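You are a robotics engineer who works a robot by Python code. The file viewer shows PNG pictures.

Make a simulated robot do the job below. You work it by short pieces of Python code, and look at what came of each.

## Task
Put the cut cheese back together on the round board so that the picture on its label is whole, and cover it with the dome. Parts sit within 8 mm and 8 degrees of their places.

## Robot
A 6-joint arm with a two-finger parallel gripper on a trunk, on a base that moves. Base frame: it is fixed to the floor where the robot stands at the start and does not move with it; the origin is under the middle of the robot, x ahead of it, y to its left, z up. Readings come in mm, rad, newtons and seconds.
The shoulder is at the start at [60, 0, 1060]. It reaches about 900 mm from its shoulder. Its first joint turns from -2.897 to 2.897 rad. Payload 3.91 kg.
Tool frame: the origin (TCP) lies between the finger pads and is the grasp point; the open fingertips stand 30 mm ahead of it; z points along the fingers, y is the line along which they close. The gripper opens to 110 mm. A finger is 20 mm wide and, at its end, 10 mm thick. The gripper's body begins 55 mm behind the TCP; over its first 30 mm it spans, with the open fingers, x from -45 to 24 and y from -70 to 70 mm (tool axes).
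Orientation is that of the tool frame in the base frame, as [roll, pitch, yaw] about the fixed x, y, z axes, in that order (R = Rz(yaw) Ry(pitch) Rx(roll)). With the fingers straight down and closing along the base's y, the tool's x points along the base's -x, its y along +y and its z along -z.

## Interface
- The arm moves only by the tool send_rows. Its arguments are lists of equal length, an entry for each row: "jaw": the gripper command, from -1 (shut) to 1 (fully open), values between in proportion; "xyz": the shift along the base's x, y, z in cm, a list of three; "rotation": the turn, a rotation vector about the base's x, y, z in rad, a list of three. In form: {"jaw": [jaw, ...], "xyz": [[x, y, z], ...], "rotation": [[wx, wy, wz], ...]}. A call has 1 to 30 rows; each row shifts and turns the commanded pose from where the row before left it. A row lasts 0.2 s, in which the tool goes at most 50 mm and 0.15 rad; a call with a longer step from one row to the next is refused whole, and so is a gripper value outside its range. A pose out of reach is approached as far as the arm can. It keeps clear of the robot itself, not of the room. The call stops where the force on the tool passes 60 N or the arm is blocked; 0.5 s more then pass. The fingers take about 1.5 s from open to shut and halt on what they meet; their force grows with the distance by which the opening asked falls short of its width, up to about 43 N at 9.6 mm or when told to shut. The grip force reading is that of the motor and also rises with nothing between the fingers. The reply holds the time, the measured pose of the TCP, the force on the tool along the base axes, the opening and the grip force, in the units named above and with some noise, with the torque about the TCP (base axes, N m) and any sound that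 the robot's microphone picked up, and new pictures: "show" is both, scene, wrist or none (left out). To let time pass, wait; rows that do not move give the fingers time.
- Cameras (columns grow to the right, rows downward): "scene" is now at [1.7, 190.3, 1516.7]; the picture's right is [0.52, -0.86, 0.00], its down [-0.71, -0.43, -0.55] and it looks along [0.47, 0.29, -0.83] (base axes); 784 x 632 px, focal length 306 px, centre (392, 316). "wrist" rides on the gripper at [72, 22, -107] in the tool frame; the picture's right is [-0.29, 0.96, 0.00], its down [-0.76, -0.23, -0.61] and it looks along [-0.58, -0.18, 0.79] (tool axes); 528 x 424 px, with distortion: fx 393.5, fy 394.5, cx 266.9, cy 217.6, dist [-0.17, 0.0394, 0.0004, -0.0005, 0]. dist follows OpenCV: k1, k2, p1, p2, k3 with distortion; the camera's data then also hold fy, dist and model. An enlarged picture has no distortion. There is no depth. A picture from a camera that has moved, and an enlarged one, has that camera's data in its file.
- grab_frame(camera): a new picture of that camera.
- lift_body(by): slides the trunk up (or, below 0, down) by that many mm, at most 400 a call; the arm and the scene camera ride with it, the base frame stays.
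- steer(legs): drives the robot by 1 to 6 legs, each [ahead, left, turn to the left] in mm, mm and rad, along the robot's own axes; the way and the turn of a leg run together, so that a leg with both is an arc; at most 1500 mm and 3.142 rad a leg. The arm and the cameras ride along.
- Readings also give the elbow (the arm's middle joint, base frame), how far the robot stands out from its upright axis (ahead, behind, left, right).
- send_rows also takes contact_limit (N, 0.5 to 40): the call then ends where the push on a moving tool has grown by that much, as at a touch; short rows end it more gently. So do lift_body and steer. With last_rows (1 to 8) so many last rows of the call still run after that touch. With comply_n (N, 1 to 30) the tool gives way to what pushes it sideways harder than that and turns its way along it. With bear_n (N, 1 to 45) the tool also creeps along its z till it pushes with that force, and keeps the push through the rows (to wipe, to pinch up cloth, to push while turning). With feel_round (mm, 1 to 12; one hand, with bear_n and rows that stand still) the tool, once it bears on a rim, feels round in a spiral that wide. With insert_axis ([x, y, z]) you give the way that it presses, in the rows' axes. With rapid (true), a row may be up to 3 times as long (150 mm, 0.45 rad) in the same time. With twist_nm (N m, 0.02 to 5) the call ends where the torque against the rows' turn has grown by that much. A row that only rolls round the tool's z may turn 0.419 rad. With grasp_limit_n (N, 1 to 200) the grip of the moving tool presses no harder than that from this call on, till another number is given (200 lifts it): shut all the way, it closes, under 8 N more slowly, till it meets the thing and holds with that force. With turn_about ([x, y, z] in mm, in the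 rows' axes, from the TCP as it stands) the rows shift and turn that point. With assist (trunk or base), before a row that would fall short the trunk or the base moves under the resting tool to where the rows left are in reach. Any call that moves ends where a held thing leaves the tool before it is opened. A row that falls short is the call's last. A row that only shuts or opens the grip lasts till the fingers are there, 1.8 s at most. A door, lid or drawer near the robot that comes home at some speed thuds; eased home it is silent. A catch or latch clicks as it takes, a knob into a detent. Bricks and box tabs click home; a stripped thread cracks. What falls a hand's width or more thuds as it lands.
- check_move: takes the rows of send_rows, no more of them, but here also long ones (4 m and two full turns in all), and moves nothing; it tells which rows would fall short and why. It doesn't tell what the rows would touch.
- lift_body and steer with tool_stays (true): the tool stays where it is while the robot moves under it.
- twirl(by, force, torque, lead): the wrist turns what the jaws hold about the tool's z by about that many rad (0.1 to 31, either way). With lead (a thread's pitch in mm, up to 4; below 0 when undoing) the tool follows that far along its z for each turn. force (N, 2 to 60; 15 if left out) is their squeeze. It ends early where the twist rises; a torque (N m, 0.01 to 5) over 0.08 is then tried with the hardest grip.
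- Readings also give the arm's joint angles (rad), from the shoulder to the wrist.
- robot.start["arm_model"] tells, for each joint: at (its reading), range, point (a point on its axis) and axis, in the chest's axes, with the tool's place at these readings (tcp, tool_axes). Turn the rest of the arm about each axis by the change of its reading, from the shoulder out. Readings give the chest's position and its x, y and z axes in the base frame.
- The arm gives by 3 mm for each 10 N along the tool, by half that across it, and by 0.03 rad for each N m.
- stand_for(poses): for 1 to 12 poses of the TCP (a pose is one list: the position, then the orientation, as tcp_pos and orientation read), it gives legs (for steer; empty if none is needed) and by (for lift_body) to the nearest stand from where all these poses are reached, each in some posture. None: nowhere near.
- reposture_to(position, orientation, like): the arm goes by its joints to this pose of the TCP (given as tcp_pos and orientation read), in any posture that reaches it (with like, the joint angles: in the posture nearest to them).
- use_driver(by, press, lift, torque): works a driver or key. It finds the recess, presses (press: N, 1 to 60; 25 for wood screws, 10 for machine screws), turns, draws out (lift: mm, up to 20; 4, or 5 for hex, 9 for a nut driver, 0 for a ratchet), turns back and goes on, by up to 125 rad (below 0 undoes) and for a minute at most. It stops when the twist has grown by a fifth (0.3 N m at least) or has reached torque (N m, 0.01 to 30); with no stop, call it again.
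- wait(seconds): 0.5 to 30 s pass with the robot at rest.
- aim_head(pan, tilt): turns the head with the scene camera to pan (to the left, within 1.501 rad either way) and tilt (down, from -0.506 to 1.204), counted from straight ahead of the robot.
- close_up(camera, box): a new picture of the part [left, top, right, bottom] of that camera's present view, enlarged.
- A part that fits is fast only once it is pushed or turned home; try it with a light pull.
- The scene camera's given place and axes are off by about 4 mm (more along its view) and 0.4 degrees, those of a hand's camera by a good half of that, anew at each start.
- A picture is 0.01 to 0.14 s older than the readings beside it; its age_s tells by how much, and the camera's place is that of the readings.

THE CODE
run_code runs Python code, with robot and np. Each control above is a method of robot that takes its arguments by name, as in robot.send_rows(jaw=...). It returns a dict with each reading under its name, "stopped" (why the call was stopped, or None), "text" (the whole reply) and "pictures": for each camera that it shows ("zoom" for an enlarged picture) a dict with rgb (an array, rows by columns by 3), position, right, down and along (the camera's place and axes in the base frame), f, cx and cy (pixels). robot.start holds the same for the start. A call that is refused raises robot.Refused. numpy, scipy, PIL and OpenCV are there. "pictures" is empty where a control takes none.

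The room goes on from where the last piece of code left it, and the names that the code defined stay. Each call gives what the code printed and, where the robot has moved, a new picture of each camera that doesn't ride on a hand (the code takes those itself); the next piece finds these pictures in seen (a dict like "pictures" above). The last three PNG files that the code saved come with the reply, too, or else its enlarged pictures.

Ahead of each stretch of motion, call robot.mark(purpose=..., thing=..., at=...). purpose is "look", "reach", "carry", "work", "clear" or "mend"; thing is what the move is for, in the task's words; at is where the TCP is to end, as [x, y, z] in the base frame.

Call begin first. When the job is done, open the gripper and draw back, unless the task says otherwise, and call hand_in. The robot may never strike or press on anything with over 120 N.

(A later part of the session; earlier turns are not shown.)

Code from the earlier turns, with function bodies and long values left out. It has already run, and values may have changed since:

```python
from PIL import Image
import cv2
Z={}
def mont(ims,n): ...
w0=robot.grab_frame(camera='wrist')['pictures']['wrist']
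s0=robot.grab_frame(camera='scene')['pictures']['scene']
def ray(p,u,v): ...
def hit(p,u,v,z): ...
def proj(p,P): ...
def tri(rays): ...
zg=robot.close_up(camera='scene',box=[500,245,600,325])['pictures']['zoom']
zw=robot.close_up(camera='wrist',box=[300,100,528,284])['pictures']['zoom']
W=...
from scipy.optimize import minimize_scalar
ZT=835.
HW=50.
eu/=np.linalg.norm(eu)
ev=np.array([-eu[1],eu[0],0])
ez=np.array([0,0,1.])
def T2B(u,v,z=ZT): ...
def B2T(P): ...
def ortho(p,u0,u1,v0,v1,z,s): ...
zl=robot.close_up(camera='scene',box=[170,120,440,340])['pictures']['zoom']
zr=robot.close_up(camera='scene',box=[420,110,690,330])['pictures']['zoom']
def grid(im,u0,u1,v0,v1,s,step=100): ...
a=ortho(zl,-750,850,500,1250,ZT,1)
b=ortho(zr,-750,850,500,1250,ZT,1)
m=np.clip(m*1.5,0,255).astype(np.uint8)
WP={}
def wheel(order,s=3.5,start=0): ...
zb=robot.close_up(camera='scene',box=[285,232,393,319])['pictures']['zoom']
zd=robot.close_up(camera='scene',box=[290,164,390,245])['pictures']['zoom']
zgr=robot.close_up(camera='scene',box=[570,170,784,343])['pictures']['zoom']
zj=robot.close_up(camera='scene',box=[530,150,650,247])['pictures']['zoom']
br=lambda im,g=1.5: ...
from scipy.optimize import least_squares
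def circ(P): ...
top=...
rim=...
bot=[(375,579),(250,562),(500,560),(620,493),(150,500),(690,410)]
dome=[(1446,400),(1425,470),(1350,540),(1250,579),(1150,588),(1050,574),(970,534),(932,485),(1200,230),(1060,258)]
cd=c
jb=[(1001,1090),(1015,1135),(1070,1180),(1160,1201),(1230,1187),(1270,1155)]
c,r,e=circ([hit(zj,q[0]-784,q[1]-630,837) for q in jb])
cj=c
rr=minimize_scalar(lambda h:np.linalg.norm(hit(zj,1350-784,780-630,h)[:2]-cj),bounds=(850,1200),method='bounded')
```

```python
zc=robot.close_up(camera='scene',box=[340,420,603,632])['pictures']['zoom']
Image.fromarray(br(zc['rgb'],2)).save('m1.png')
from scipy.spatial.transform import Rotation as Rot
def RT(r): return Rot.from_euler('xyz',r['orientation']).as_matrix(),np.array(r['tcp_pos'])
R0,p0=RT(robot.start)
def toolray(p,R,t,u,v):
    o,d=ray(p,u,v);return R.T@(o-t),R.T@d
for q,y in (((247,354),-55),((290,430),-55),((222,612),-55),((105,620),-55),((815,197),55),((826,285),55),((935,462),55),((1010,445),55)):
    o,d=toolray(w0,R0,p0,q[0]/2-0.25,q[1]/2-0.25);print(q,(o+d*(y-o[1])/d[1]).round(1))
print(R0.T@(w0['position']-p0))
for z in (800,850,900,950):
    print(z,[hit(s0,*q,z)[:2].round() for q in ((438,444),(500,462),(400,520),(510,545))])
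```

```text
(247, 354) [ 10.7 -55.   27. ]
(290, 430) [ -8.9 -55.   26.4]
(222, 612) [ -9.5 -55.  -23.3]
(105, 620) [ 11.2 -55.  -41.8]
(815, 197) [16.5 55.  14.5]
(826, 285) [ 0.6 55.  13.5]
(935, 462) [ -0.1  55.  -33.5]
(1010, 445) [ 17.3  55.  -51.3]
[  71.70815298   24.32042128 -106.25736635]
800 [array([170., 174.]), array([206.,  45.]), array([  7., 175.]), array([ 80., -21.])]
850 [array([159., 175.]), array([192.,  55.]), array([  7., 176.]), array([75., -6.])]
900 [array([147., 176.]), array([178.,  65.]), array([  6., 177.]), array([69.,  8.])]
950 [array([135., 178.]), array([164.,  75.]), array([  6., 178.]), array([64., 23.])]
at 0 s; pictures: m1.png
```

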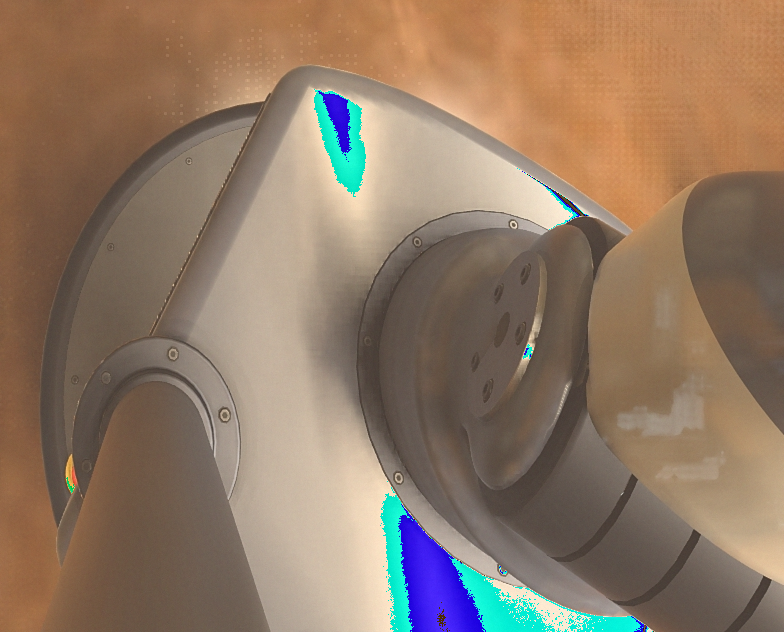

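```python
br=lambda im,g=1.5:np.clip(im.astype(float)*g,0,255).astype(np.uint8)
ring=[(358,345),(375,275),(420,225),(490,211),(540,220),(370,430),(400,495),(450,555),(500,582)]
for z in (850,880,900):
    c,r,e=circ([hit(zc,*q,z) for q in ring]);print(z,c.round(1),r.round(1),e.round(1),[hit(zc,*q,z-15)[:2].round() for q in ((305,66),(400,97),(500,155),(600,215))])
# gripper body corners in tool frame
for q,x in (((198,977),24),((520,1092),24),((290,830),-45),((618,930),-30),((618,1005),24),((188,896),0),((572,1052),0),((325,995),80),((387,1045),80),((464,992),80),((408,942),80)):
    o,d=toolray(zgr,R0,p0,q[0],q[1]-630);print(q,(o+d*(x-o[0])/d[0]).round(0))
def ori(xdir_deg):
    # tool straight down, tool x along table-frame angle xdir_deg
    a=np.radians(xdir_deg);x=np.cos(a)*eu+np.sin(a)*ev;z=-ez;return np.c_[x,np.cross(z,x),z]
def pose(u,v,z,xd): return list(T2B(u,v,z))+list(Rot.from_matrix(ori(xd)).as_euler('xyz'))
r=robot.stand_for(poses=[pose(600,1020,895,-24),pose(477,1033,895,-10),pose(-225,766,915,-15),pose(-278,688,915,127)]);print(r['text'])
r=robot.stand_for(poses=[pose(-452,1000,895,-28),pose(196,839,890,201),pose(-261,598,910,79),pose(-516,656,890,-7),pose(-233,991,1070,-90)]);print(r['text'])
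```

```text
850 [72.  -9.8] 88.4 0.8 [array([170., 169.]), array([186., 104.]), array([187.,  32.]), array([187., -35.])]
880 [68.9 -0.8] 84.4 0.7 [array([163., 170.]), array([178., 108.]), array([179.,  39.]), array([179., -25.])]
900 [66.8  5.2] 81.8 0.7 [array([158., 170.]), array([172., 110.]), array([173.,  44.]), array([173., -18.])]
(198, 977) [ 24.  58. -63.]
(520, 1092) [ 24. -54. -64.]
(290, 830) [-45.  50. -91.]
(618, 930) [ -30.  -55. -102.]
(618, 1005) [  24.  -48. -109.]
(188, 896) [  0.  75. -79.]
(572, 1052) [  0. -66. -70.]
(325, 995) [  80.   41. -116.]
(387, 1045) [  80.   15. -106.]
(464, 992) [  80.   13. -133.]
(408, 942) [  80.   36. -143.]
legs: [[600.0, 150.0, 0.0], [0.0, 0.0, 0.524]]
by: -200.0
legs: [[225.0, 450.0, 0.0]]
by: -200.0
at 0 s; pictures: scene
```

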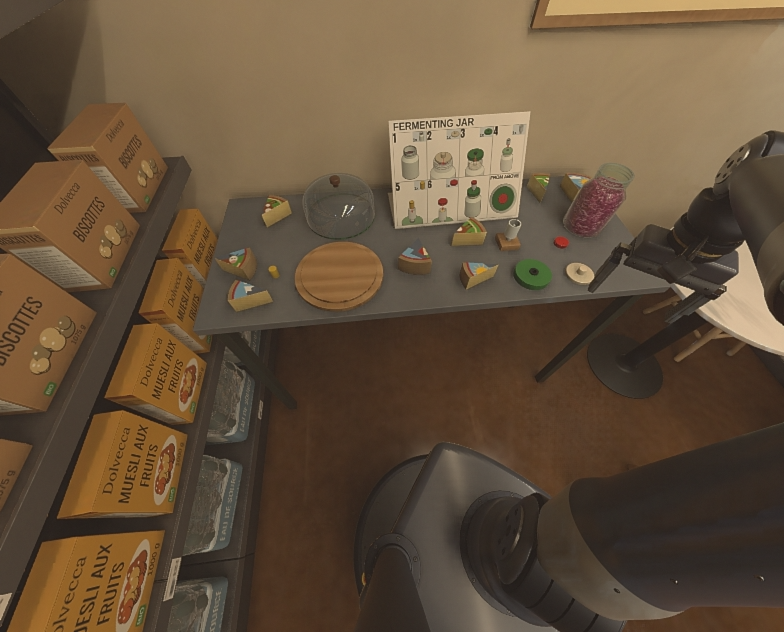

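```python
def chk(P,Rm,cur=None):
    R,t=cur if cur else (R0,p0)
    rv=Rot.from_matrix(Rm@R.T).as_rotvec()
    return robot.check_move(jaw=[1],xyz=[list((np.array(P)-t)/10)],rotation=[list(rv)])
for D,a,z in ((666,-25,895),(680,-25,895),(690,-25,895),(660,-25,1000),(650,66,915),(650,66,1000),(680,66,915),(600,73,915),(200,30,905),(200,0,905),(240,0,905)):
    a_=np.radians(a)
    P=[61+D*np.cos(a_),D*np.sin(a_),z]
    r=chk(P,Rot.from_rotvec([0,0,a_]).as_matrix()@R0);print(D,a,z,r['text'])
```

```text
666 -25 895 every row is in reach
680 -25 895 every row is in reach
690 -25 895 every row is in reach
660 -25 1000 every row is in reach
650 66 915 every row is in reach
650 66 1000 every row is in reach
680 66 915 every row is in reach
600 73 915 every row is in reach
200 30 905 every row is in reach
200 0 905 every row is in reach
240 0 905 every row is in reach
at 0 s; pictures: scene
```

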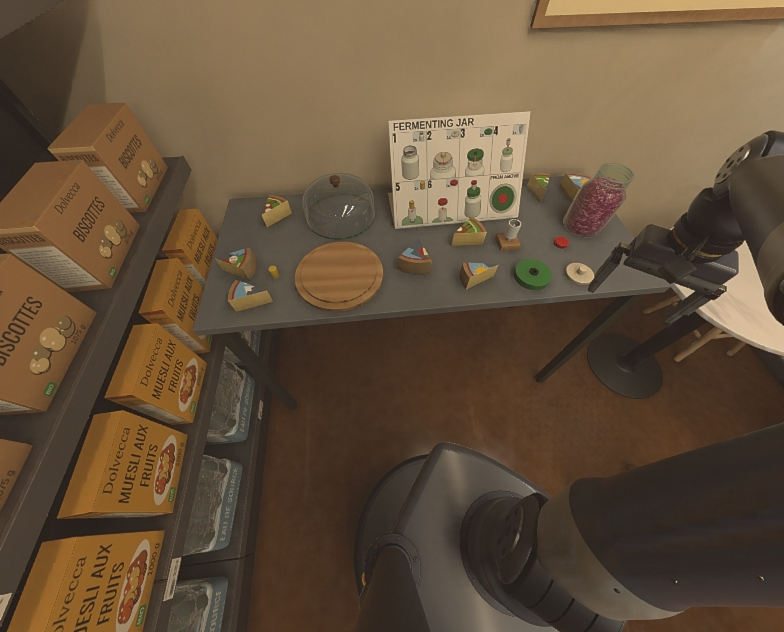

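```python
HEAD=np.arctan2(ev[1],ev[0])
def leg_to(r,u,v,h):
    c=np.array(r['chest position'])[:2];ax=np.array(r['chest axes'])[0];h0=np.arctan2(ax[1],ax[0])
    d=T2B(u,v)[:2]-c;d=np.array([[np.cos(h0),np.sin(h0)],[-np.sin(h0),np.cos(h0)]])@d
    ph=h-h0
    if abs(ph)>1e-4:
        M=np.array([[np.sin(ph),-(1-np.cos(ph))],[1-np.cos(ph),np.sin(ph)]])/ph;d=np.linalg.solve(M,d)
    return [float(d[0]),float(d[1]),float(ph)]
lg=leg_to(robot.start,305,358,HEAD);print(lg)
robot.mark(purpose='reach',thing='cheese wedge with the house (far right)',at=[float(x) for x in T2B(305,825,1120)])
r=robot.steer(legs=[lg]);print(r['text']);last=r
print(B2T(r['chest position']),B2T(r['tcp_pos']))
```

```text
[443.29267342131203, -178.01315916776016, 0.649902301617702]
time_s: 2.9
tcp_pos: [834.3, 269.1, 1119.4]
orientation: [-3.138, 0.0, -2.474]
contact_force: [0.3, 0.5, -1.0]
ft_torque: [0.0, 0.02, -0.01]
grip_width: 110.0
gripper_force: 0.0
joint angles: [-0.005, 0.307, 0.0, 1.447, 0.0, 1.388, 0.005]
elbow: [581.2, 67.5, 1415.9]
trunk travel left (down, up): [-500.0, 90.0]
robot x, y, heading: [470.2, -21.3, 0.667]
stands out: [512.0, 296.0, 296.0, 296.0]
chest position: [468.9, -20.4, 1059.3]
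chest axes: [[0.7857, 0.6185, -0.0001], [-0.6185, 0.7857, -0.0006], [-0.0002, 0.0005, 1.0]]
head pan, tilt: [0.545, 0.986]
[ 299.97675066  360.96719943 1059.3       ] [ 290.60006739  827.05677002 1119.4       ]
at 3 s; pictures: scene
```

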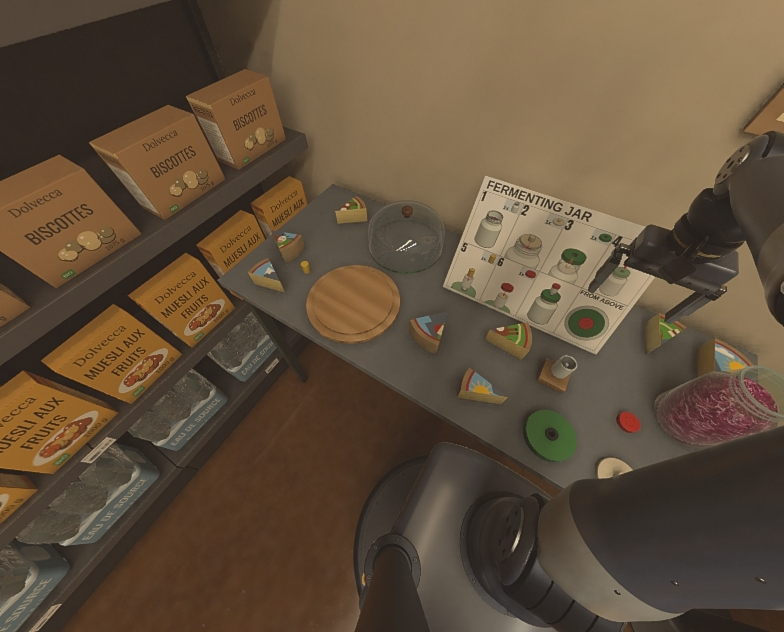

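```python
s1=seen['scene']
def zoom_at(P,half,cam='scene',base=None):
    b=base if base is not None else robot.grab_frame(camera=cam)['pictures'][cam]
    u,v=proj(b,P)[0];Hh,Ww=b['rgb'].shape[:2];hv=half*Hh/Ww
    u=min(max(u,half),Ww-half);v=min(max(v,hv),Hh-hv)
    return robot.close_up(camera=cam,box=[float(u-half),float(v-hv),float(u+half),float(v+hv)])['pictures']['zoom']
def wpts(t,b,th,R=100.,H=50.):
    t=np.array(t,float);d1=np.array([np.cos(b-th/2),np.sin(b-th/2),0]);d2=np.array([np.cos(b+th/2),np.sin(b+th/2),0])
    return dict(t=t,r=t+R*d1,l=t+R*d2,tb=t-H*ez,rb=t+R*d1-H*ez,lb=t+R*d2-H*ez)
Z1={};ims=[]
for k in 'ABCDEFGH':
    w=WP[k];c=w['t']+55*np.array([np.cos(w['b']),np.sin(w['b']),0])-20*ez
    Z1[k]=zoom_at(c,40,base=s1);im=br(Z1[k]['rgb'])[:630].copy()
    for n,P in wpts(w['t'],w['b'],w['th']).items():
        q=proj(Z1[k],P)[0];cv2.circle(im,(int(q[0]),int(q[1])),2,(255,0,255),-1)
    ims.append(im)
Image.fromarray(mont(ims[:4],2)).save('m1.png');Image.fromarray(mont(ims[4:],2)).save('m2.png')
w1=robot.grab_frame(camera='wrist')['pictures']['wrist']
Image.fromarray(w1['rgb']).resize((1056,848),Image.BICUBIC).save('w0.png')
print([Z1[k]['position'] for k in 'ABCD'],s1['position'],Z1['A']['along'],Z1['B']['along'])
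```

```text
[array([ 352.4,  129.2, 1516.7]), array([ 352.4,  129.2, 1516.7]), array([ 352.4,  129.2, 1516.7]), array([ 352.4,  129.2, 1516.7])] [ 352.4  129.2 1516.7] [ 0.1944  0.5157 -0.8344] [ 0.1944  0.5157 -0.8344]
at 3 s; pictures: m1.png, m2.png, w0.png
```

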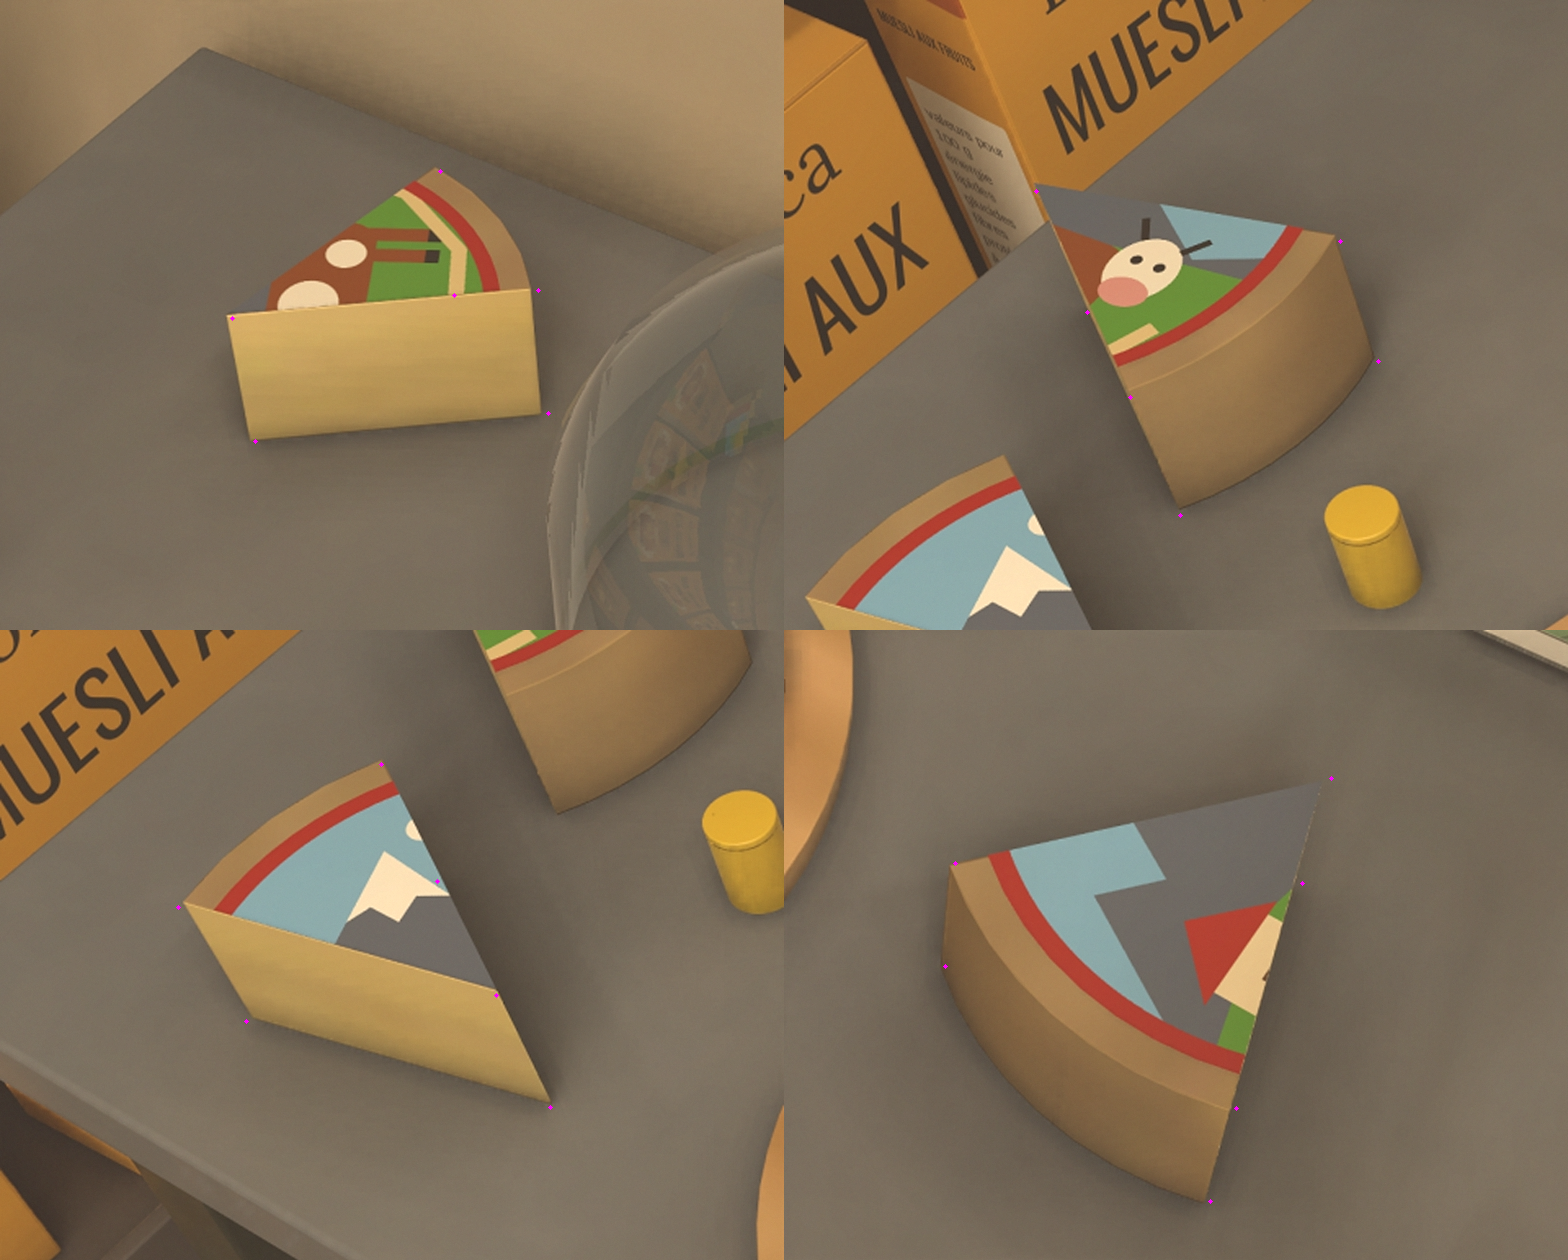

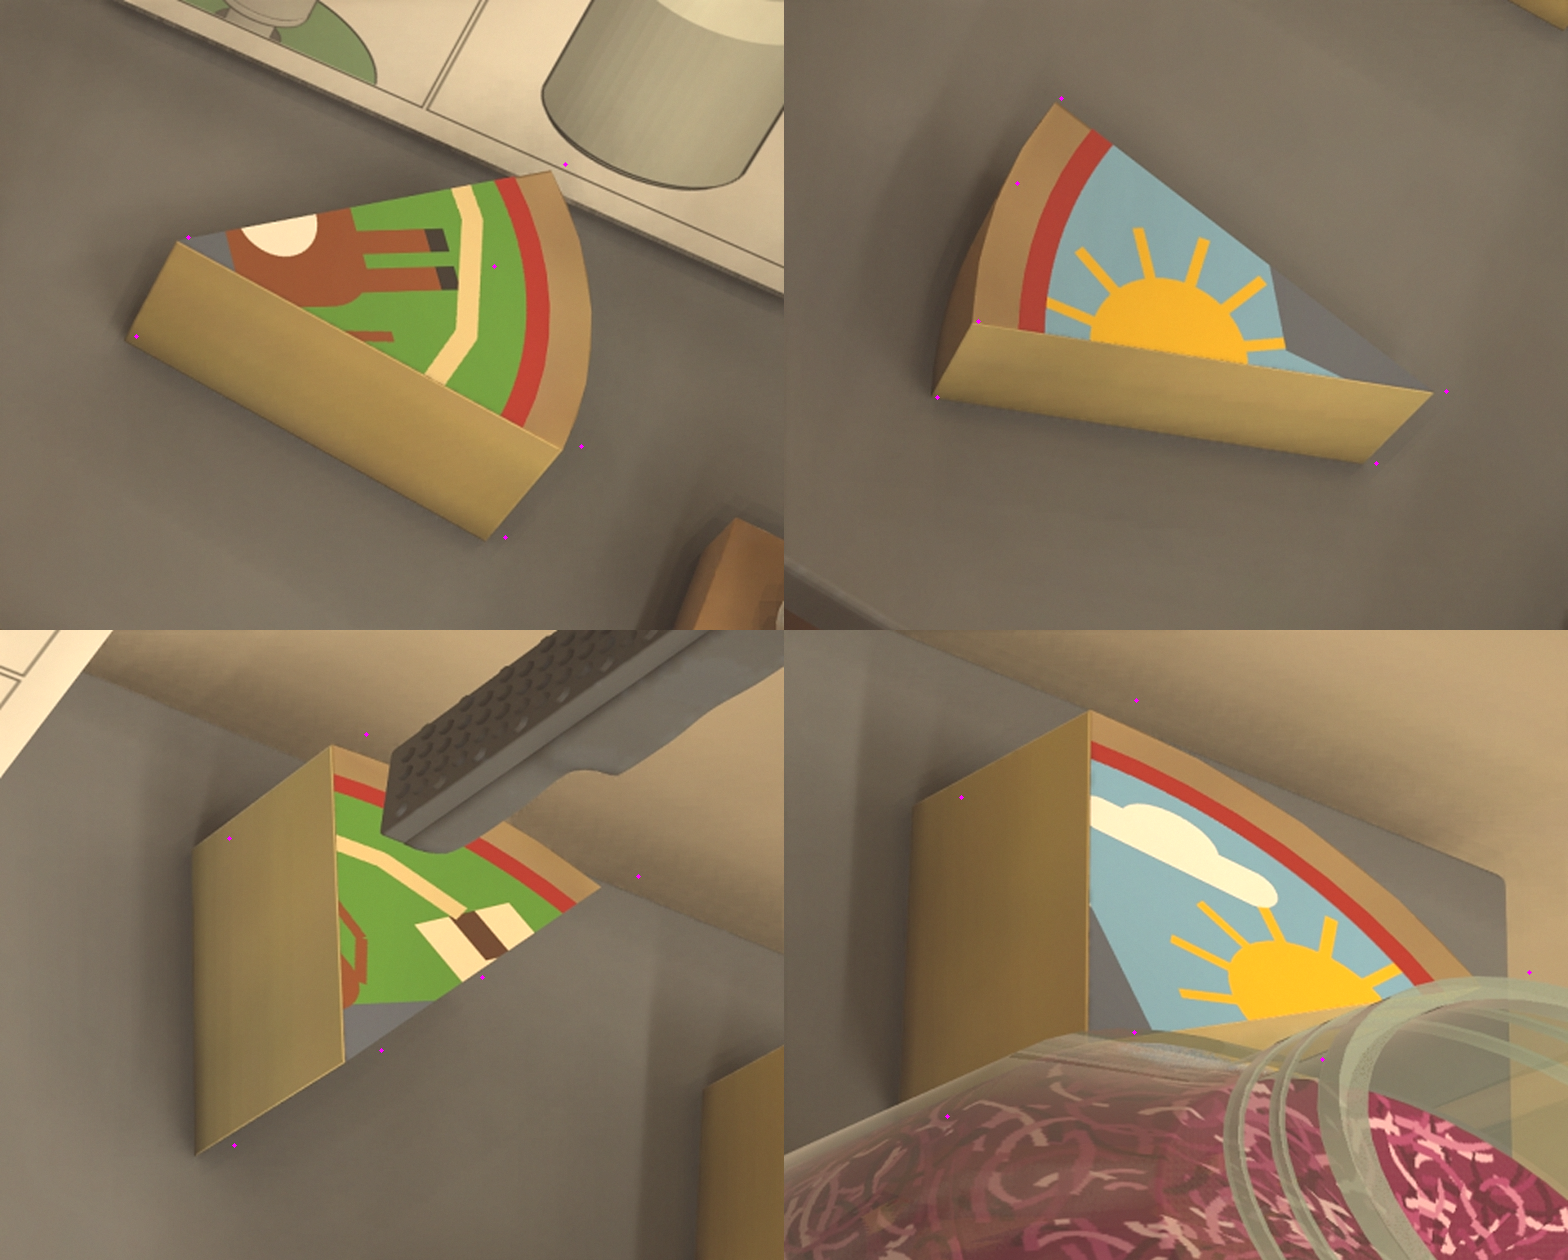

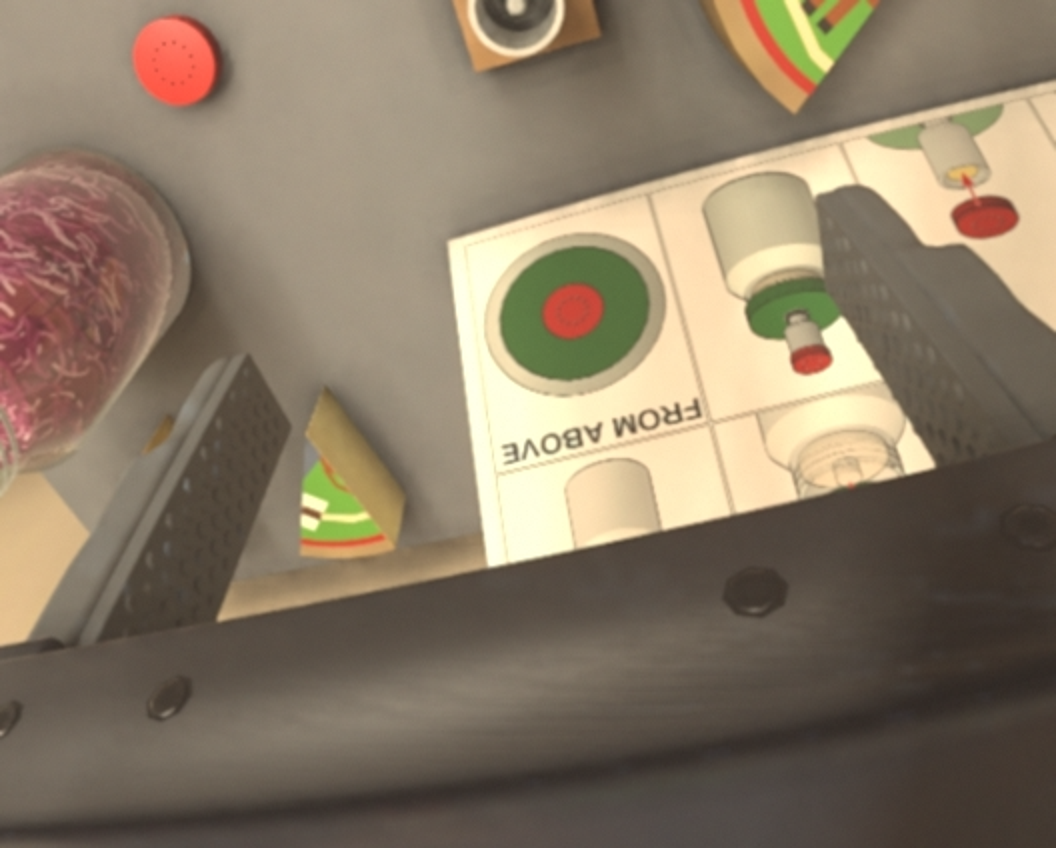

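```python
OBS=[]  # (pic, camtype, viewid, wedge, name, (u,v), sigma)
for k,w in W.items():
    t,c1,c2=[hit(Z[k],*w[n],ZT+HW) for n in('t','c1','c2')]
    s=np.cross(c1-t,c2-t)[2]>0
    mp={'t':'t','tb':'tb','c1':'r' if s else 'l','c2':'l' if s else 'r'};mp['c1b']=mp['c1']+'b';mp['c2b']=mp['c2']+'b'
    for n,q in w.items():
        OBS.append((Z[k],'s','s0',k,mp[n],q,8 if (k=='H' and n in('c2','t','tb')) else 1.5))
V1={'A':dict(t=(227,315),tb=(250,440),r=(530,288),rb=(541,413),l=(437,167)),
'B':dict(t=(252,184),r=(345,391),rb=(396,508),l=(550,235),lb=(588,357)),
'C':dict(t=(498,360),tb=(551,473),l=(183,273),lb=(252,387),r=(383,130)),
'D':dict(t=(537,151),r=(166,235),l=(446,480),lb=(421,571)),
'E':dict(t=(178,241),tb=(126,339),r=(562,451),rb=(487,541),l=(551,171)),
'F':dict(t=(650,393),tb=(581,463),l=(189,323),lb=(148,397),r=(272,102)),
'G':dict(t=(344,432),tb=(197,527),l=(331,115),lb=(193,219),r=(601,256)),
'H':dict(l=(306,80),lb=(132,172))}
for k,w in V1.items():
    for n,q in w.items(): OBS.append((Z1[k],'s','s1',k,n,q,1.5))
for k,n,q in (('G','tb',(326,386)),('G','t',(306,433)),('G','l',(396,547)),('G','lb',(406,500)),('G','r',(300,555)),('E','l',(797,114))):
    OBS.append((w1,'w','w1',k,n,(q[0]/2-.25,q[1]/2-.25),0.8))
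OBS.append((zw,'w','w0','F','tb',(464,95),1.5));OBS.append((zw,'w','w0','F','t',(519,140),1.5))
def corr(p,e):
    Rm=np.array([p['right'],p['down'],p['along']]).T
    U,_,Vt=np.linalg.svd(Rm);Rm=U@Vt
    q=dict(p);q['position']=np.array(p['position'])+Rm@e[:3]
    R2=Rm@Rot.from_rotvec(e[3:6]).as_matrix();q['right'],q['down'],q['along']=R2.T;return q
KS='ABCDEFGH'
def bundle(OBS,extra=None,verbose=True):
    views=sorted(set(o[2] for o in OBS));objs=sorted(set(o[3] for o in OBS))
    def unpack(x):
        d=dict(s=x[0:6],w=x[6:12],zt=x[12],H=x[13],R=x[14],zb=x[15],th=dict(zip(KS,x[16:24])))
        i=24;d['o']={}
        for k in objs: d['o'][k]=x[i:i+3];i+=3
        d['v']={}
        for v in views: d['v'][v]=x[i:i+6];i+=6
        return d
    x0=np.r_[np.zeros(12),ZT,50,100,855,[WP[k]['th'] for k in KS],np.concatenate([[WP[k]['t'][0],WP[k]['t'][1],WP[k]['b']] for k in objs]),np.zeros(6*len(views))]
    def res(x,det=False):
        d=unpack(x);out=[];cache={}
        PT={k:wpts([d['o'][k][0],d['o'][k][1],(d['zt'] if len(k)==1 else d['zb'])+d['H']],d['o'][k][2],d['th'][k[0]],d['R'],d['H']) for k in objs}
        for p,ct,v,k,n,q,sg in OBS:
            if id(p) not in cache: cache[id(p)]=corr(p,d[ct]+d['v'][v])
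            out.append((proj(cache[id(p)],PT[k][n])[0]-q)/sg)
        if det: return out
        out.append(d['s']/np.array([4,4,6,.007,.007,.007]));out.append(d['w']/np.array([2,2,3,.004,.004,.004]))
        for v in views: out.append(d['v'][v]/np.array([.5,.5,.5,.001,.001,.001]))
        out.append([(sum(d['th'].values())-2*np.pi)/0.05,(d['zb']-d['zt']-20)/3])
        if extra: out.append(extra(d))
        return np.concatenate(out)
    s=least_squares(res,x0,loss='soft_l1',f_scale=1.5,x_scale='jac');d=unpack(s.x)
    sd=unpack(np.sqrt(np.diag(np.linalg.inv(s.jac.T@s.jac))))
    if verbose:
        print('cost',s.cost,len(s.fun));print('s',d['s'][:3].round(1),np.degrees(d['s'][3:]).round(2),'w',d['w'][:3].round(1),np.degrees(d['w'][3:]).round(2),sd['w'][:3].round(1))
        print('zt %.1f+-%.1f H %.1f R %.1f+-%.1f zb %.1f'%(d['zt'],sd['zt'],d['H'],d['R'],sd['R'],d['zb']),'sum',np.degrees(sum(d['th'].values())))
        for k in objs: print(k,B2T(d['o'][k][:2])[:2].round(1),sd['o'][k][:2].round(1),(np.degrees(d['o'][k][2]-HEAD)+90).round(1),np.degrees(d['th'][k[0]]).round(1))
        for o,e in zip(OBS,res(s.x,True)):
            if np.abs(e).max()>2: print('  out',o[2:6],(e*o[6]).round(1))
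    return d
BA=bundle(OBS)
```

```text
cost 27.840618237731917 206
s [-0.3 -4.   1.3] [-0.67 -0.05  0.1 ] w [-0.1  0.3  1.6] [ 0.11 -0.05  0.09] [1.9 1.8 2.7]
zt 826.8+-3.5 H 50.9 R 99.2+-0.4 zb 846.8 sum 359.27567021560134
A [-476.5  952.3] [1.7 2.2] 61.1 42.9
B [-587.   778.3] [1.6 2. ] -5.6 48.8
C [-425.6  644.7] [1.3 1.4] 173.0 41.0
D [1.000e-01 7.963e+02] [1.8 1.4] 255.2 57.0
E [109.5 803. ] [2.1 1.6] 20.4 47.0
F [206.1 667.8] [2.1 1.9] 186.0 33.9
G [464.  975.1] [3.7 2.6] 79.9 37.0
H [575.1 965.9] [4.2 3.2] 66.1 51.8
  out ('s0', 'G', 'lb', (225, 316)) [-1.5  5.7]
  out ('w1', 'G', 'lb', (202.75, 249.75)) [-0.1 -2.4]
at 3 s; pictures: none, as the robot has not moved
```

```python
def C(p,v=None):
    ct='s' if p['rgb'].shape[1]>600 else 'w'
    return corr(p,BA[ct]+(BA['v'][v] if v in BA['v'] else 0))
zf1=robot.close_up(camera='scene',box=[704,75,784,140])['pictures']['zoom']
zs1=robot.close_up(camera='scene',box=[420,165,670,366])['pictures']['zoom']
zb1=robot.close_up(camera='scene',box=[298,258,410,348])['pictures']['zoom']
zd1=robot.close_up(camera='scene',box=[355,193,461,278])['pictures']['zoom']
a=np.array(Image.fromarray(s0['rgb'][0:63,510:588]).resize((784,630),Image.BICUBIC))
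Image.fromarray(mont([br(zf1['rgb'][:630]),br(a),br(zb1['rgb'][:630]),br(zd1['rgb'][:630])],2)).save('m1.png')
Image.fromarray(br(zs1['rgb'],1.2)).save('m2.png')
```

```text
at 3 s; pictures: m1.png, m2.png
```

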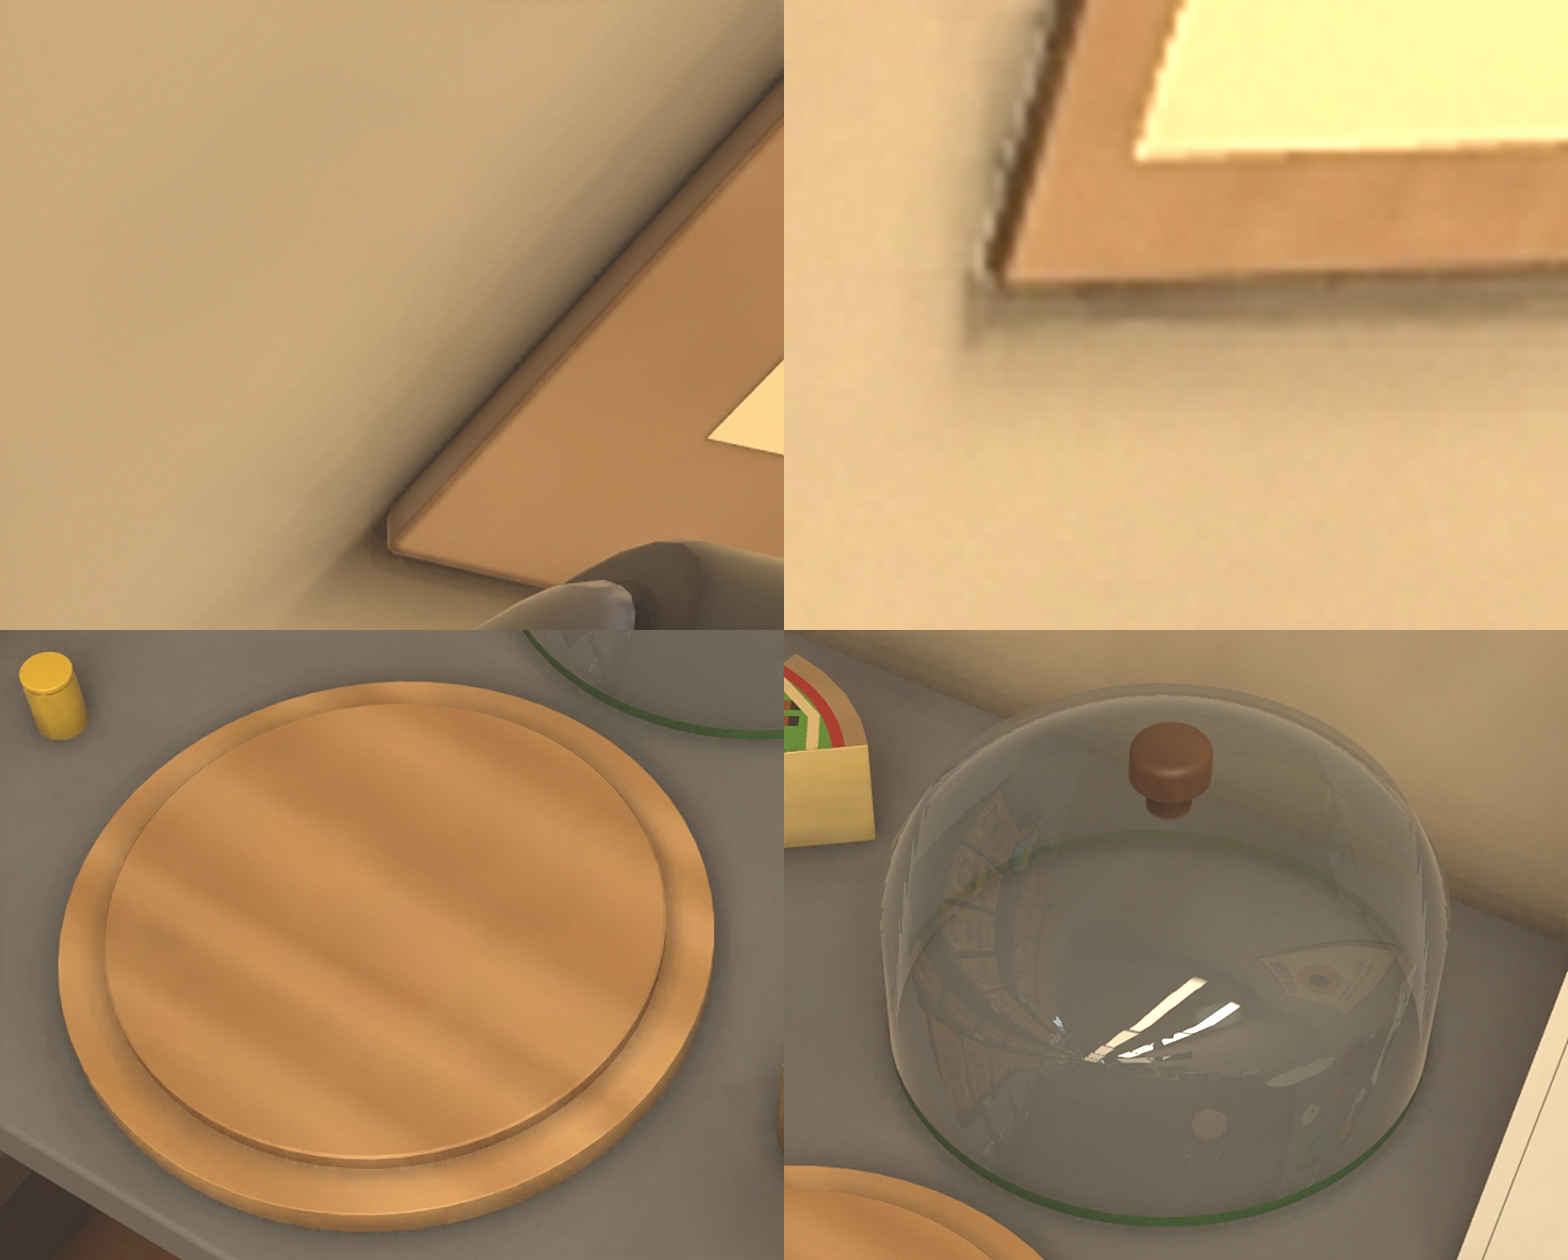

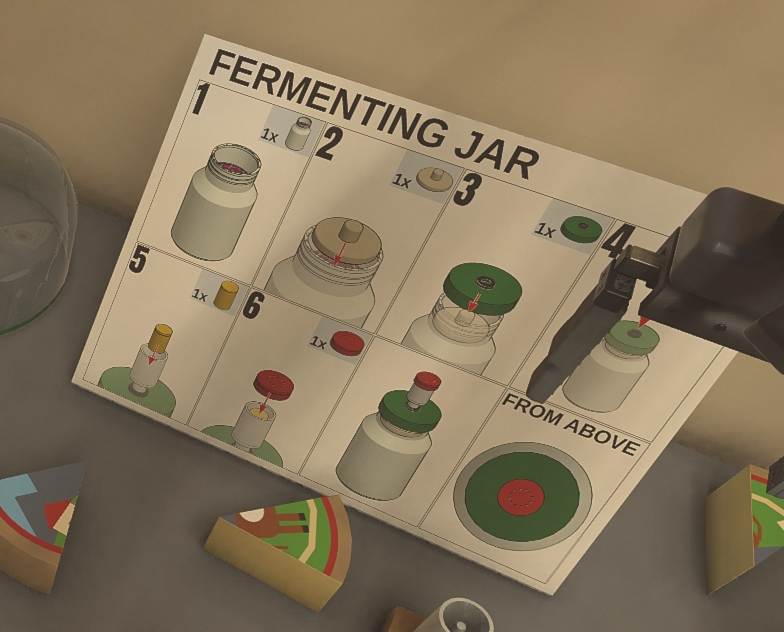

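```python
ZT=BA['zt'];HW=BA['H']
def T3(*a):
    P,e=tri([ray(C(p,v),*q) for p,v,q in a]);return B2T(P).round(1),np.round(e,1)
f0=lambda x,y:(510+(x-784+.5)*78/784-.5,(y+.5)/10-.5)
print('frame',T3((zf1,'s1',(395,551)),(s0,'s0',f0(1006,283))),T3((zf1,'s1',(707,438)),(s0,'s0',f0(1136,160))))
print('sign TL',T3((zs1,'s1',(205,34)),(s0,'s0',(388,121))))
print('sign BL',B2T(hit(C(zs1,'s1'),72,381,ZT+3)),'BR',B2T(hit(C(zs1,'s1'),553,594,ZT+3)))
print('table back',B2T(hit(C(Z1['A'],'s1'),204,47,ZT)),B2T(hit(C(Z1['H'],'s1'),721,246,ZT)),'front',B2T(hit(C(zb1,'s1'),0,490,ZT)),B2T(hit(C(zg,'s0'),784,381,ZT)))
top1=[(106,945),(125,860),(200,775),(300,717),(390,703),(500,720),(600,783),(655,860),(666,915),(650,985),(590,1072),(480,1138),(375,1154),(270,1140),(180,1088),(120,1010)]
bot1=[(380,1232),(280,1219),(500,1212),(600,1160),(170,1165),(660,1092)]
for z in (842,846,850):
    for p,v,pts in ((zb,'s0',top),(zb1,'s1',[(a,b-630) for a,b in top1])):
        c,r_,e=circ([hit(C(p,v),*q,z) for q in pts]);print(z,v,B2T(c).round(1),r_.round(1),e.round(2))
for p,v,pts in ((zb,'s0',bot),(zb1,'s1',[(a,b-630) for a,b in bot1])):
    c,r_,e=circ([hit(C(p,v),*q,ZT) for q in pts]);print('bot',v,B2T(c).round(1),r_.round(1),e.round(2))
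print('knob',T3((zd,'s0',(350,109)),(zd1,'s1',(1171-784,745-630))),'stem',T3((zd,'s0',(359,171)),(zd1,'s1',(1168-784,806-630))))
c,r_,e=circ([hit(C(zd1,'s1'),q[0]-784,q[1]-630,ZT) for q in [(895,1070),(930,1130),(1020,1195),(1160,1227),(1300,1202),(1390,1135),(1425,1070),(1170,838)]]);print('dome',B2T(c),r_,e)
c,r_,e=circ([hit(C(zj,'s0'),q[0]-784,q[1]-630,ZT+2) for q in jb]);print('jar',B2T(c),r_,e)
rr=minimize_scalar(lambda h:np.linalg.norm(hit(C(zj,'s0'),1350-784,780-630,h)[:2]-c),bounds=(850,1200),method='bounded');print('jar top',rr.x,rr.fun)
print('airlock',T3((s0,'s0',(514.5,223.5)),(s1,'s1',(568,363))),'yellow',T3((zb1,'s1',(46,42)),(Z1['B'],'s1',(578,513)),(Z['C'],'s0',(690,-10))))
```

```text
frame (array([ 321.7, 1131.7, 1253.4]), array([0.9, 0.9])) (array([ 345.2, 1129.8, 1277.1]), array([0.3, 0.3]))
sign TL (array([ -62.6, 1049.7, 1087.4]), array([0.2, 0.2]))
sign BL [-58.69896087 899.3729539  829.84618833] BR [359.48130245 909.73928979 829.84618833]
table back [-626.18530392 1117.96286004  826.84618833] [ 699.22147245 1121.04041804  826.84618833] front [-318.33846376  576.47718226  826.84618833] [485.88615563 575.09424039 826.84618833]
842 s0 [-241.6  723.6    0. ] 109.4 0.67
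842 s1 [-244.   722.4    0. ] 107.8 1.08
846 s0 [-241.  720.    0.] 108.8 0.67
846 s1 [-241.9  720.3    0. ] 107.2 1.07
850 s0 [-240.5  716.4    0. ] 108.1 0.67
850 s1 [-239.8  718.1    0. ] 106.6 1.07
bot s0 [-239.5  716.8    0. ] 125.4 0.42
bot s1 [-234.9  714.4    0. ] 120.1 0.49
knob (array([-232.8,  983.7,  967.4]), array([0.4, 0.4])) stem (array([-233.2,  984.3,  939.6]), array([0.3, 0.3]))
dome [-233.14040513  985.34789824    0.        ] 114.97954669250012 0.49013321233562196
jar [562.73496865 852.08024077   0.        ] 64.39431015934454 1.9194153213278122
jar top 1010.4158893250745 0.23757112682309994
airlock (array([284.4, 795.3, 905.7]), array([0.4, 0.4])) yellow (array([-429. ,  740.7,  854.8]), array([0.4, 0.5, 0.9]))
at 3 s; pictures: none, as the robot has not moved
```

```python
from scipy.spatial.transform import Slerp
RW=BA['R'];TH={k:np.degrees(v) for k,v in BA['th'].items()}
ST={k:dict(p=B2T(BA['o'][k][:2])[:2],b=np.degrees(BA['o'][k][2]-HEAD)+90,z=ZT) for k in KS}   # tip (u,v), bisector deg, bottom z
BC=np.array([-241.,719.]);ZB=847.5
DOME=np.array([-233.,984.5]);DOMEZ=ZT
MT=np.array([eu,ev,ez])   # base->table
dv=lambda a:np.array([np.cos(np.radians(a)),np.sin(np.radians(a))])
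def state(r):
    R,t=RT(r);x=MT@R[:,0];return np.r_[B2T(t),np.degrees(np.arctan2(x[1],x[0]))]
def box(x0,x1,y0,y1,z0,z1,s=8):
    g=[np.linspace(a,b,max(2,int((b-a)/s)+1)) for a,b in((x0,x1),(y0,y1),(z0,z1))]
    return np.array(np.meshgrid(*g)).reshape(3,-1).T
def grip_pts(w):
    h=w/2+1
    return np.vstack([box(-10,10,h,h+12,0,30,5),box(-10,10,-h-12,-h,0,30,5),box(-10,10,h,h+19,-85,0),box(-10,10,-h-19,-h,-85,0),box(-45,24,-62,62,-120,-55,14),box(-48,48,-48,48,-250,-120,24),box(55,100,0,48,-150,-92,12)])
def sd_wedge(P,s,th):
    d=P[:,:2]-s['p'];x=d@dv(s['b']);y=np.abs(d@dv(s['b']+90));a=np.radians(th/2)
    e=np.array([np.cos(a),np.sin(a)]);t=np.clip(x*e[0]+y*e[1],0,RW);de=np.hypot(x-t*e[0],y-t*e[1])
    r=np.hypot(x,y);ins=np.arctan2(y,x)<a
    dd=np.where(ins,np.where(r>RW,r-RW,-np.minimum(de,RW-r)),de)
    dz=P[:,2]-s['z']-HW
    return np.where((dd>0)&(dz>0),np.hypot(dd,dz),np.maximum(dd,dz))
def sd_cyl(P,c,r,zt):
    dd=np.linalg.norm(P[:,:2]-c,axis=1)-r;dz=P[:,2]-zt
    return np.where((dd>0)&(dz>0),np.hypot(dd,dz),np.maximum(dd,dz))
def sd_sign(P):
    n=np.array([0,-257,150.])/297.6;a=(P-np.array([150,904.5,830])-np.outer((P[:,0]-150)*0.025,[0,1,0]))@n
    q=np.c_[a,np.abs(P[:,0]-148)-213,P[:,2]-1090]
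    return np.where(q.max(1)>0,np.linalg.norm(np.maximum(q,0),axis=1),q.max(1))
def clear(path,ws,held=None,skip=()):
    out={}
    for (p,Rm),w in zip(path,ws):
        G=grip_pts(w)
        if held is not None: G=np.vstack([G,held])
        P=(G@Rm.T+p)@MT.T
        ds=dict(wall=1135-P[:,1],shelf=P[:,0]+690,sign=sd_sign(P),jar=sd_cyl(P,[563,852],64,1012),airlock=np.minimum(sd_cyl(P,[284,795],22,908),sd_cyl(P,[290,800],52,855)),
          yellow=sd_cyl(P,[-429,741],13,862),lid=sd_cyl(P,[315,655],55,855),board=sd_cyl(P,BC,126,ZB),dome=np.minimum(sd_cyl(P,DOME,118,DOMEZ+113),sd_cyl(P,DOME,17,DOMEZ+142)))
        for k in KS: ds[k]=sd_wedge(P,ST[k],TH[k])
        for k,d in ds.items():
            if k not in skip: out[k]=min(out.get(k,1e9),d.min())
    return {k:round(float(v),1) for k,v in out.items() if v<45}
def oriq(q):
    # q=(u,v,z,xdir[,tilt about tool x])
    Rm=ori(q[3])
    if len(q)>4: Rm=Rm@Rot.from_rotvec([np.radians(q[4]),0,0]).as_matrix()
    return Rm
def plan(r,wps,vmax=40.,wmax=8.,blend=40.,ease=True,nmin=1):
    q0=state(r);Q=[np.r_[q0,0.]]+[np.r_[w,0.][:5] for w in np.array(wps,float)]
    R0_,t0=RT(r)
    if abs(R0_[2,1])>0.03: Q[0][4]=np.degrees(Rot.from_matrix(ori(q0[3]).T@R0_).as_rotvec()[0])
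    Q[0][3]+=360*np.round((CUR[0]-Q[0][3])/360)
    Q=np.array(Q);pts=[Q[0]]
    for i in range(1,len(Q)-1):
        la=np.linalg.norm((Q[i]-Q[i-1])[:3]);lb=np.linalg.norm((Q[i+1]-Q[i])[:3]);b=blend[i-1] if np.ndim(blend) else blend
        a=Q[i]+(Q[i-1]-Q[i])*min(.5,b/max(la,1e-6));c=Q[i]+(Q[i+1]-Q[i])*min(.5,b/max(lb,1e-6))
        for s in np.linspace(0,1,15): pts.append((1-s)**2*a+2*s*(1-s)*Q[i]+s*s*c)
    pts.append(Q[-1]);pts=np.array(pts);d=np.diff(pts,axis=0)
    c=np.r_[0,np.cumsum(np.maximum(np.linalg.norm(d[:,:3],axis=1)/vmax,np.hypot(d[:,3],d[:,4])/wmax)+1e-9)];L=c[-1]
    n=max(nmin,int(np.ceil(L+(1.6 if ease and L>1 else 0))))
    wts=np.ones(n)
    if ease and n>=3:
        wts[0]=wts[-1]=0.4
        if n>=5: wts[1]=wts[-2]=0.8
    s=np.cumsum(wts)/wts.sum()*L
    qs=np.array([np.interp(s,c,pts[:,j]) for j in range(5)]).T
    err=Rot.from_matrix(R0_@oriq(Q[0]).T).as_rotvec()
    path=[(T2B(*q[:3]),Rot.from_rotvec(err*(1-(i+1)/n)).as_matrix()@oriq(q)) for i,q in enumerate(qs)]
    return path,qs
def rows(r,path):
    Rp,tp=RT(r);xyz=[];rot=[]
    for p,Rm in path:
        xyz.append([float(x) for x in (p-tp)/10]);rot.append([float(x) for x in Rot.from_matrix(Rm@Rp.T).as_rotvec()]);Rp,tp=Rm,p
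    return xyz,rot
jw=lambda w:float(np.clip(w/55-1,-1,1))
CUR=[-90.];JAW=[1.0]
def show(r):
    print('t',r['time_s'],'stop',r['stopped'],'q',state(r).round(1),'tilt',np.degrees((MT@RT(r)[0][:,2])[:2]).round(2),'F',r['contact_force'],'T',r['ft_torque'],'w',r['grip_width'],'gf',r['gripper_force'],'J',r['joint angles'],'chest z',r['chest position'][2])
    known=('time_s','tcp_pos','orientation','contact_force','ft_torque','grip_width','gripper_force','joint angles','elbow','trunk travel','robot x','stands out','chest ','head pan')
    for l in r['text'].split('\n'):
        if l.strip() and not l.startswith(known): print('   |',l)
def go(wps,jaw=None,dry=False,held=None,skip=(),width=None,pre=0,post=0,plan_kw={},**kw):
    global last
    path,qs=plan(last,wps,**plan_kw);xyz,rot=rows(last,path);n=len(xyz)
    js=[JAW[0] if jaw is None else jaw]*n if not callable(jaw) else [jaw(i,n,qs[i]) for i in range(n)]
    xyz=[[0,0,0]]*pre+xyz+[[0,0,0]]*post;rot=[[0,0,0]]*pre+rot+[[0,0,0]]*post;js=[js[0]]*pre+js+[js[-1]]*post
    ws=[width if width else (j+1)*55 for j in js[pre:]]
    if dry:
        print(len(xyz),'rows; clear',clear(path,ws,held,skip));
        if len(xyz)<=30: print(robot.check_move(jaw=js,xyz=xyz,rotation=rot)['text'])
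        else:
            m=len(xyz)//2*2;X=np.array(xyz);Wr=np.array(rot)
            print(robot.check_move(jaw=js[:m:2],xyz=(X[:m:2]+X[1:m:2]).tolist(),rotation=(Wr[:m:2]+Wr[1:m:2]).tolist())['text'])
        return
    for i in range(0,len(xyz),30):
        last=robot.send_rows(jaw=js[i:i+30],xyz=xyz[i:i+30],rotation=rot[i:i+30],**kw)
        if last['stopped']: break
    JAW[0]=js[-1];s=state(last)[3];CUR[0]=s+360*np.round((qs[-1][3]-s)/360);show(last);return last
print(ST,state(last))
g=ST['H']['p']+RW/2*dv(ST['H']['b']);xd=ST['H']['b']-90
wp=[(540,985,1075,-35),(g[0],g[1],1010,xd),(g[0],g[1],945,xd)]
go(wp,dry=True)
```

```text
{'A': {'p': array([-476.54681738,  952.27102507]), 'b': np.float64(61.113473462437035), 'z': np.float64(826.846188327639)}, 'B': {'p': array([-586.96277363,  778.28769597]), 'b': np.float64(-5.600455160093546), 'z': np.float64(826.846188327639)}, 'C': {'p': array([-425.57845528,  644.69970041]), 'b': np.float64(173.0262293468582), 'z': np.float64(826.846188327639)}, 'D': {'p': array([1.09083714e-01, 7.96337605e+02]), 'b': np.float64(255.22594592544456), 'z': np.float64(826.846188327639)}, 'E': {'p': array([109.51654152, 803.00765811]), 'b': np.float64(20.405263846626767), 'z': np.float64(826.846188327639)}, 'F': {'p': array([206.14884377, 667.76354598]), 'b': np.float64(186.04301460517675), 'z': np.float64(826.846188327639)}, 'G': {'p': array([463.96201691, 975.08653483]), 'b': np.float64(79.91208966315988), 'z': np.float64(826.846188327639)}, 'H': {'p': array([575.05914652, 965.85025141]), 'b': np.float64(66.12672945206926), 'z': np.float64(826.846188327639)}} [ 290.60006739  827.05677002 1119.4         -88.98641749]
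13 rows; clear {'jar': 22.6, 'H': 37.8}
every row is in reach
at 3 s; pictures: scene
```

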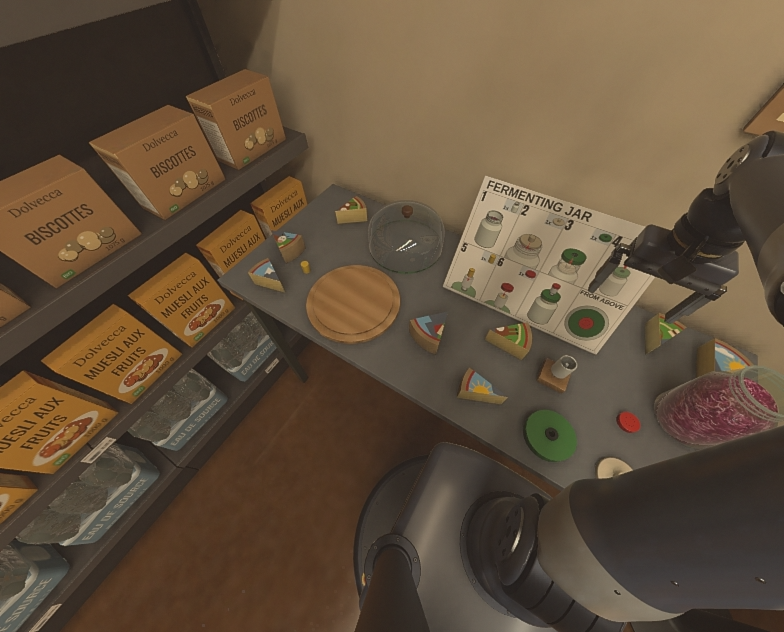

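```python
def mark(purpose,thing,q): robot.mark(purpose=purpose,thing=thing,at=[float(x) for x in T2B(*q[:3])])
NAME=dict(A="cheese wedge (cow's forelegs)",B="cheese wedge (cow's head)",C='cheese wedge (snowy peak)',D='cheese wedge (roof)',E="cheese wedge (cow's hind legs)",F='cheese wedge (half sun)',G='cheese wedge (house door)',H='cheese wedge (sun and cloud)')
mark('reach',NAME['H'],(g[0],g[1],884))
go(wp,post=1)
def wshot(name='w0.png',marks=(),v=None):
    p=robot.grab_frame(camera='wrist')['pictures']['wrist']
    im=np.array(Image.fromarray(p['rgb']).resize((1584,1272),Image.BICUBIC))[:1020].copy()
    for k in marks:
        for n,P in spts(k).items():
            q=(proj(C(p,v),P)[0]+.5)*3-.5
            if abs(q).max()<5000: cv2.circle(im,(int(round(q[0])),int(round(q[1]))),2,(255,0,255),-1)
    Image.fromarray(im).save(name);return p
def spts(k,s=None):
    s=s or ST[k];return wpts(T2B(*s['p'],s['z']+HW),np.radians(s['b']-90)+HEAD,np.radians(TH[k]),RW,HW)
w2=wshot(marks='GH')
```

```text
t 6.5 stop None q [ 593.1 1009.9  944.   -23.7] tilt [ 0.04 -0.05] F [-1.1, 0.3, 0.0] T [-0.02, -0.01, 0.02] w 110.0 gf 0.0 J [0.48, 1.201, 0.0, 0.485, 0.0, 1.454, -1.618] chest z 1058.2
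   | joints allow a turn about the tool's z of: [4.538, -1.396]
at 7 s; pictures: scene, w0.png
```

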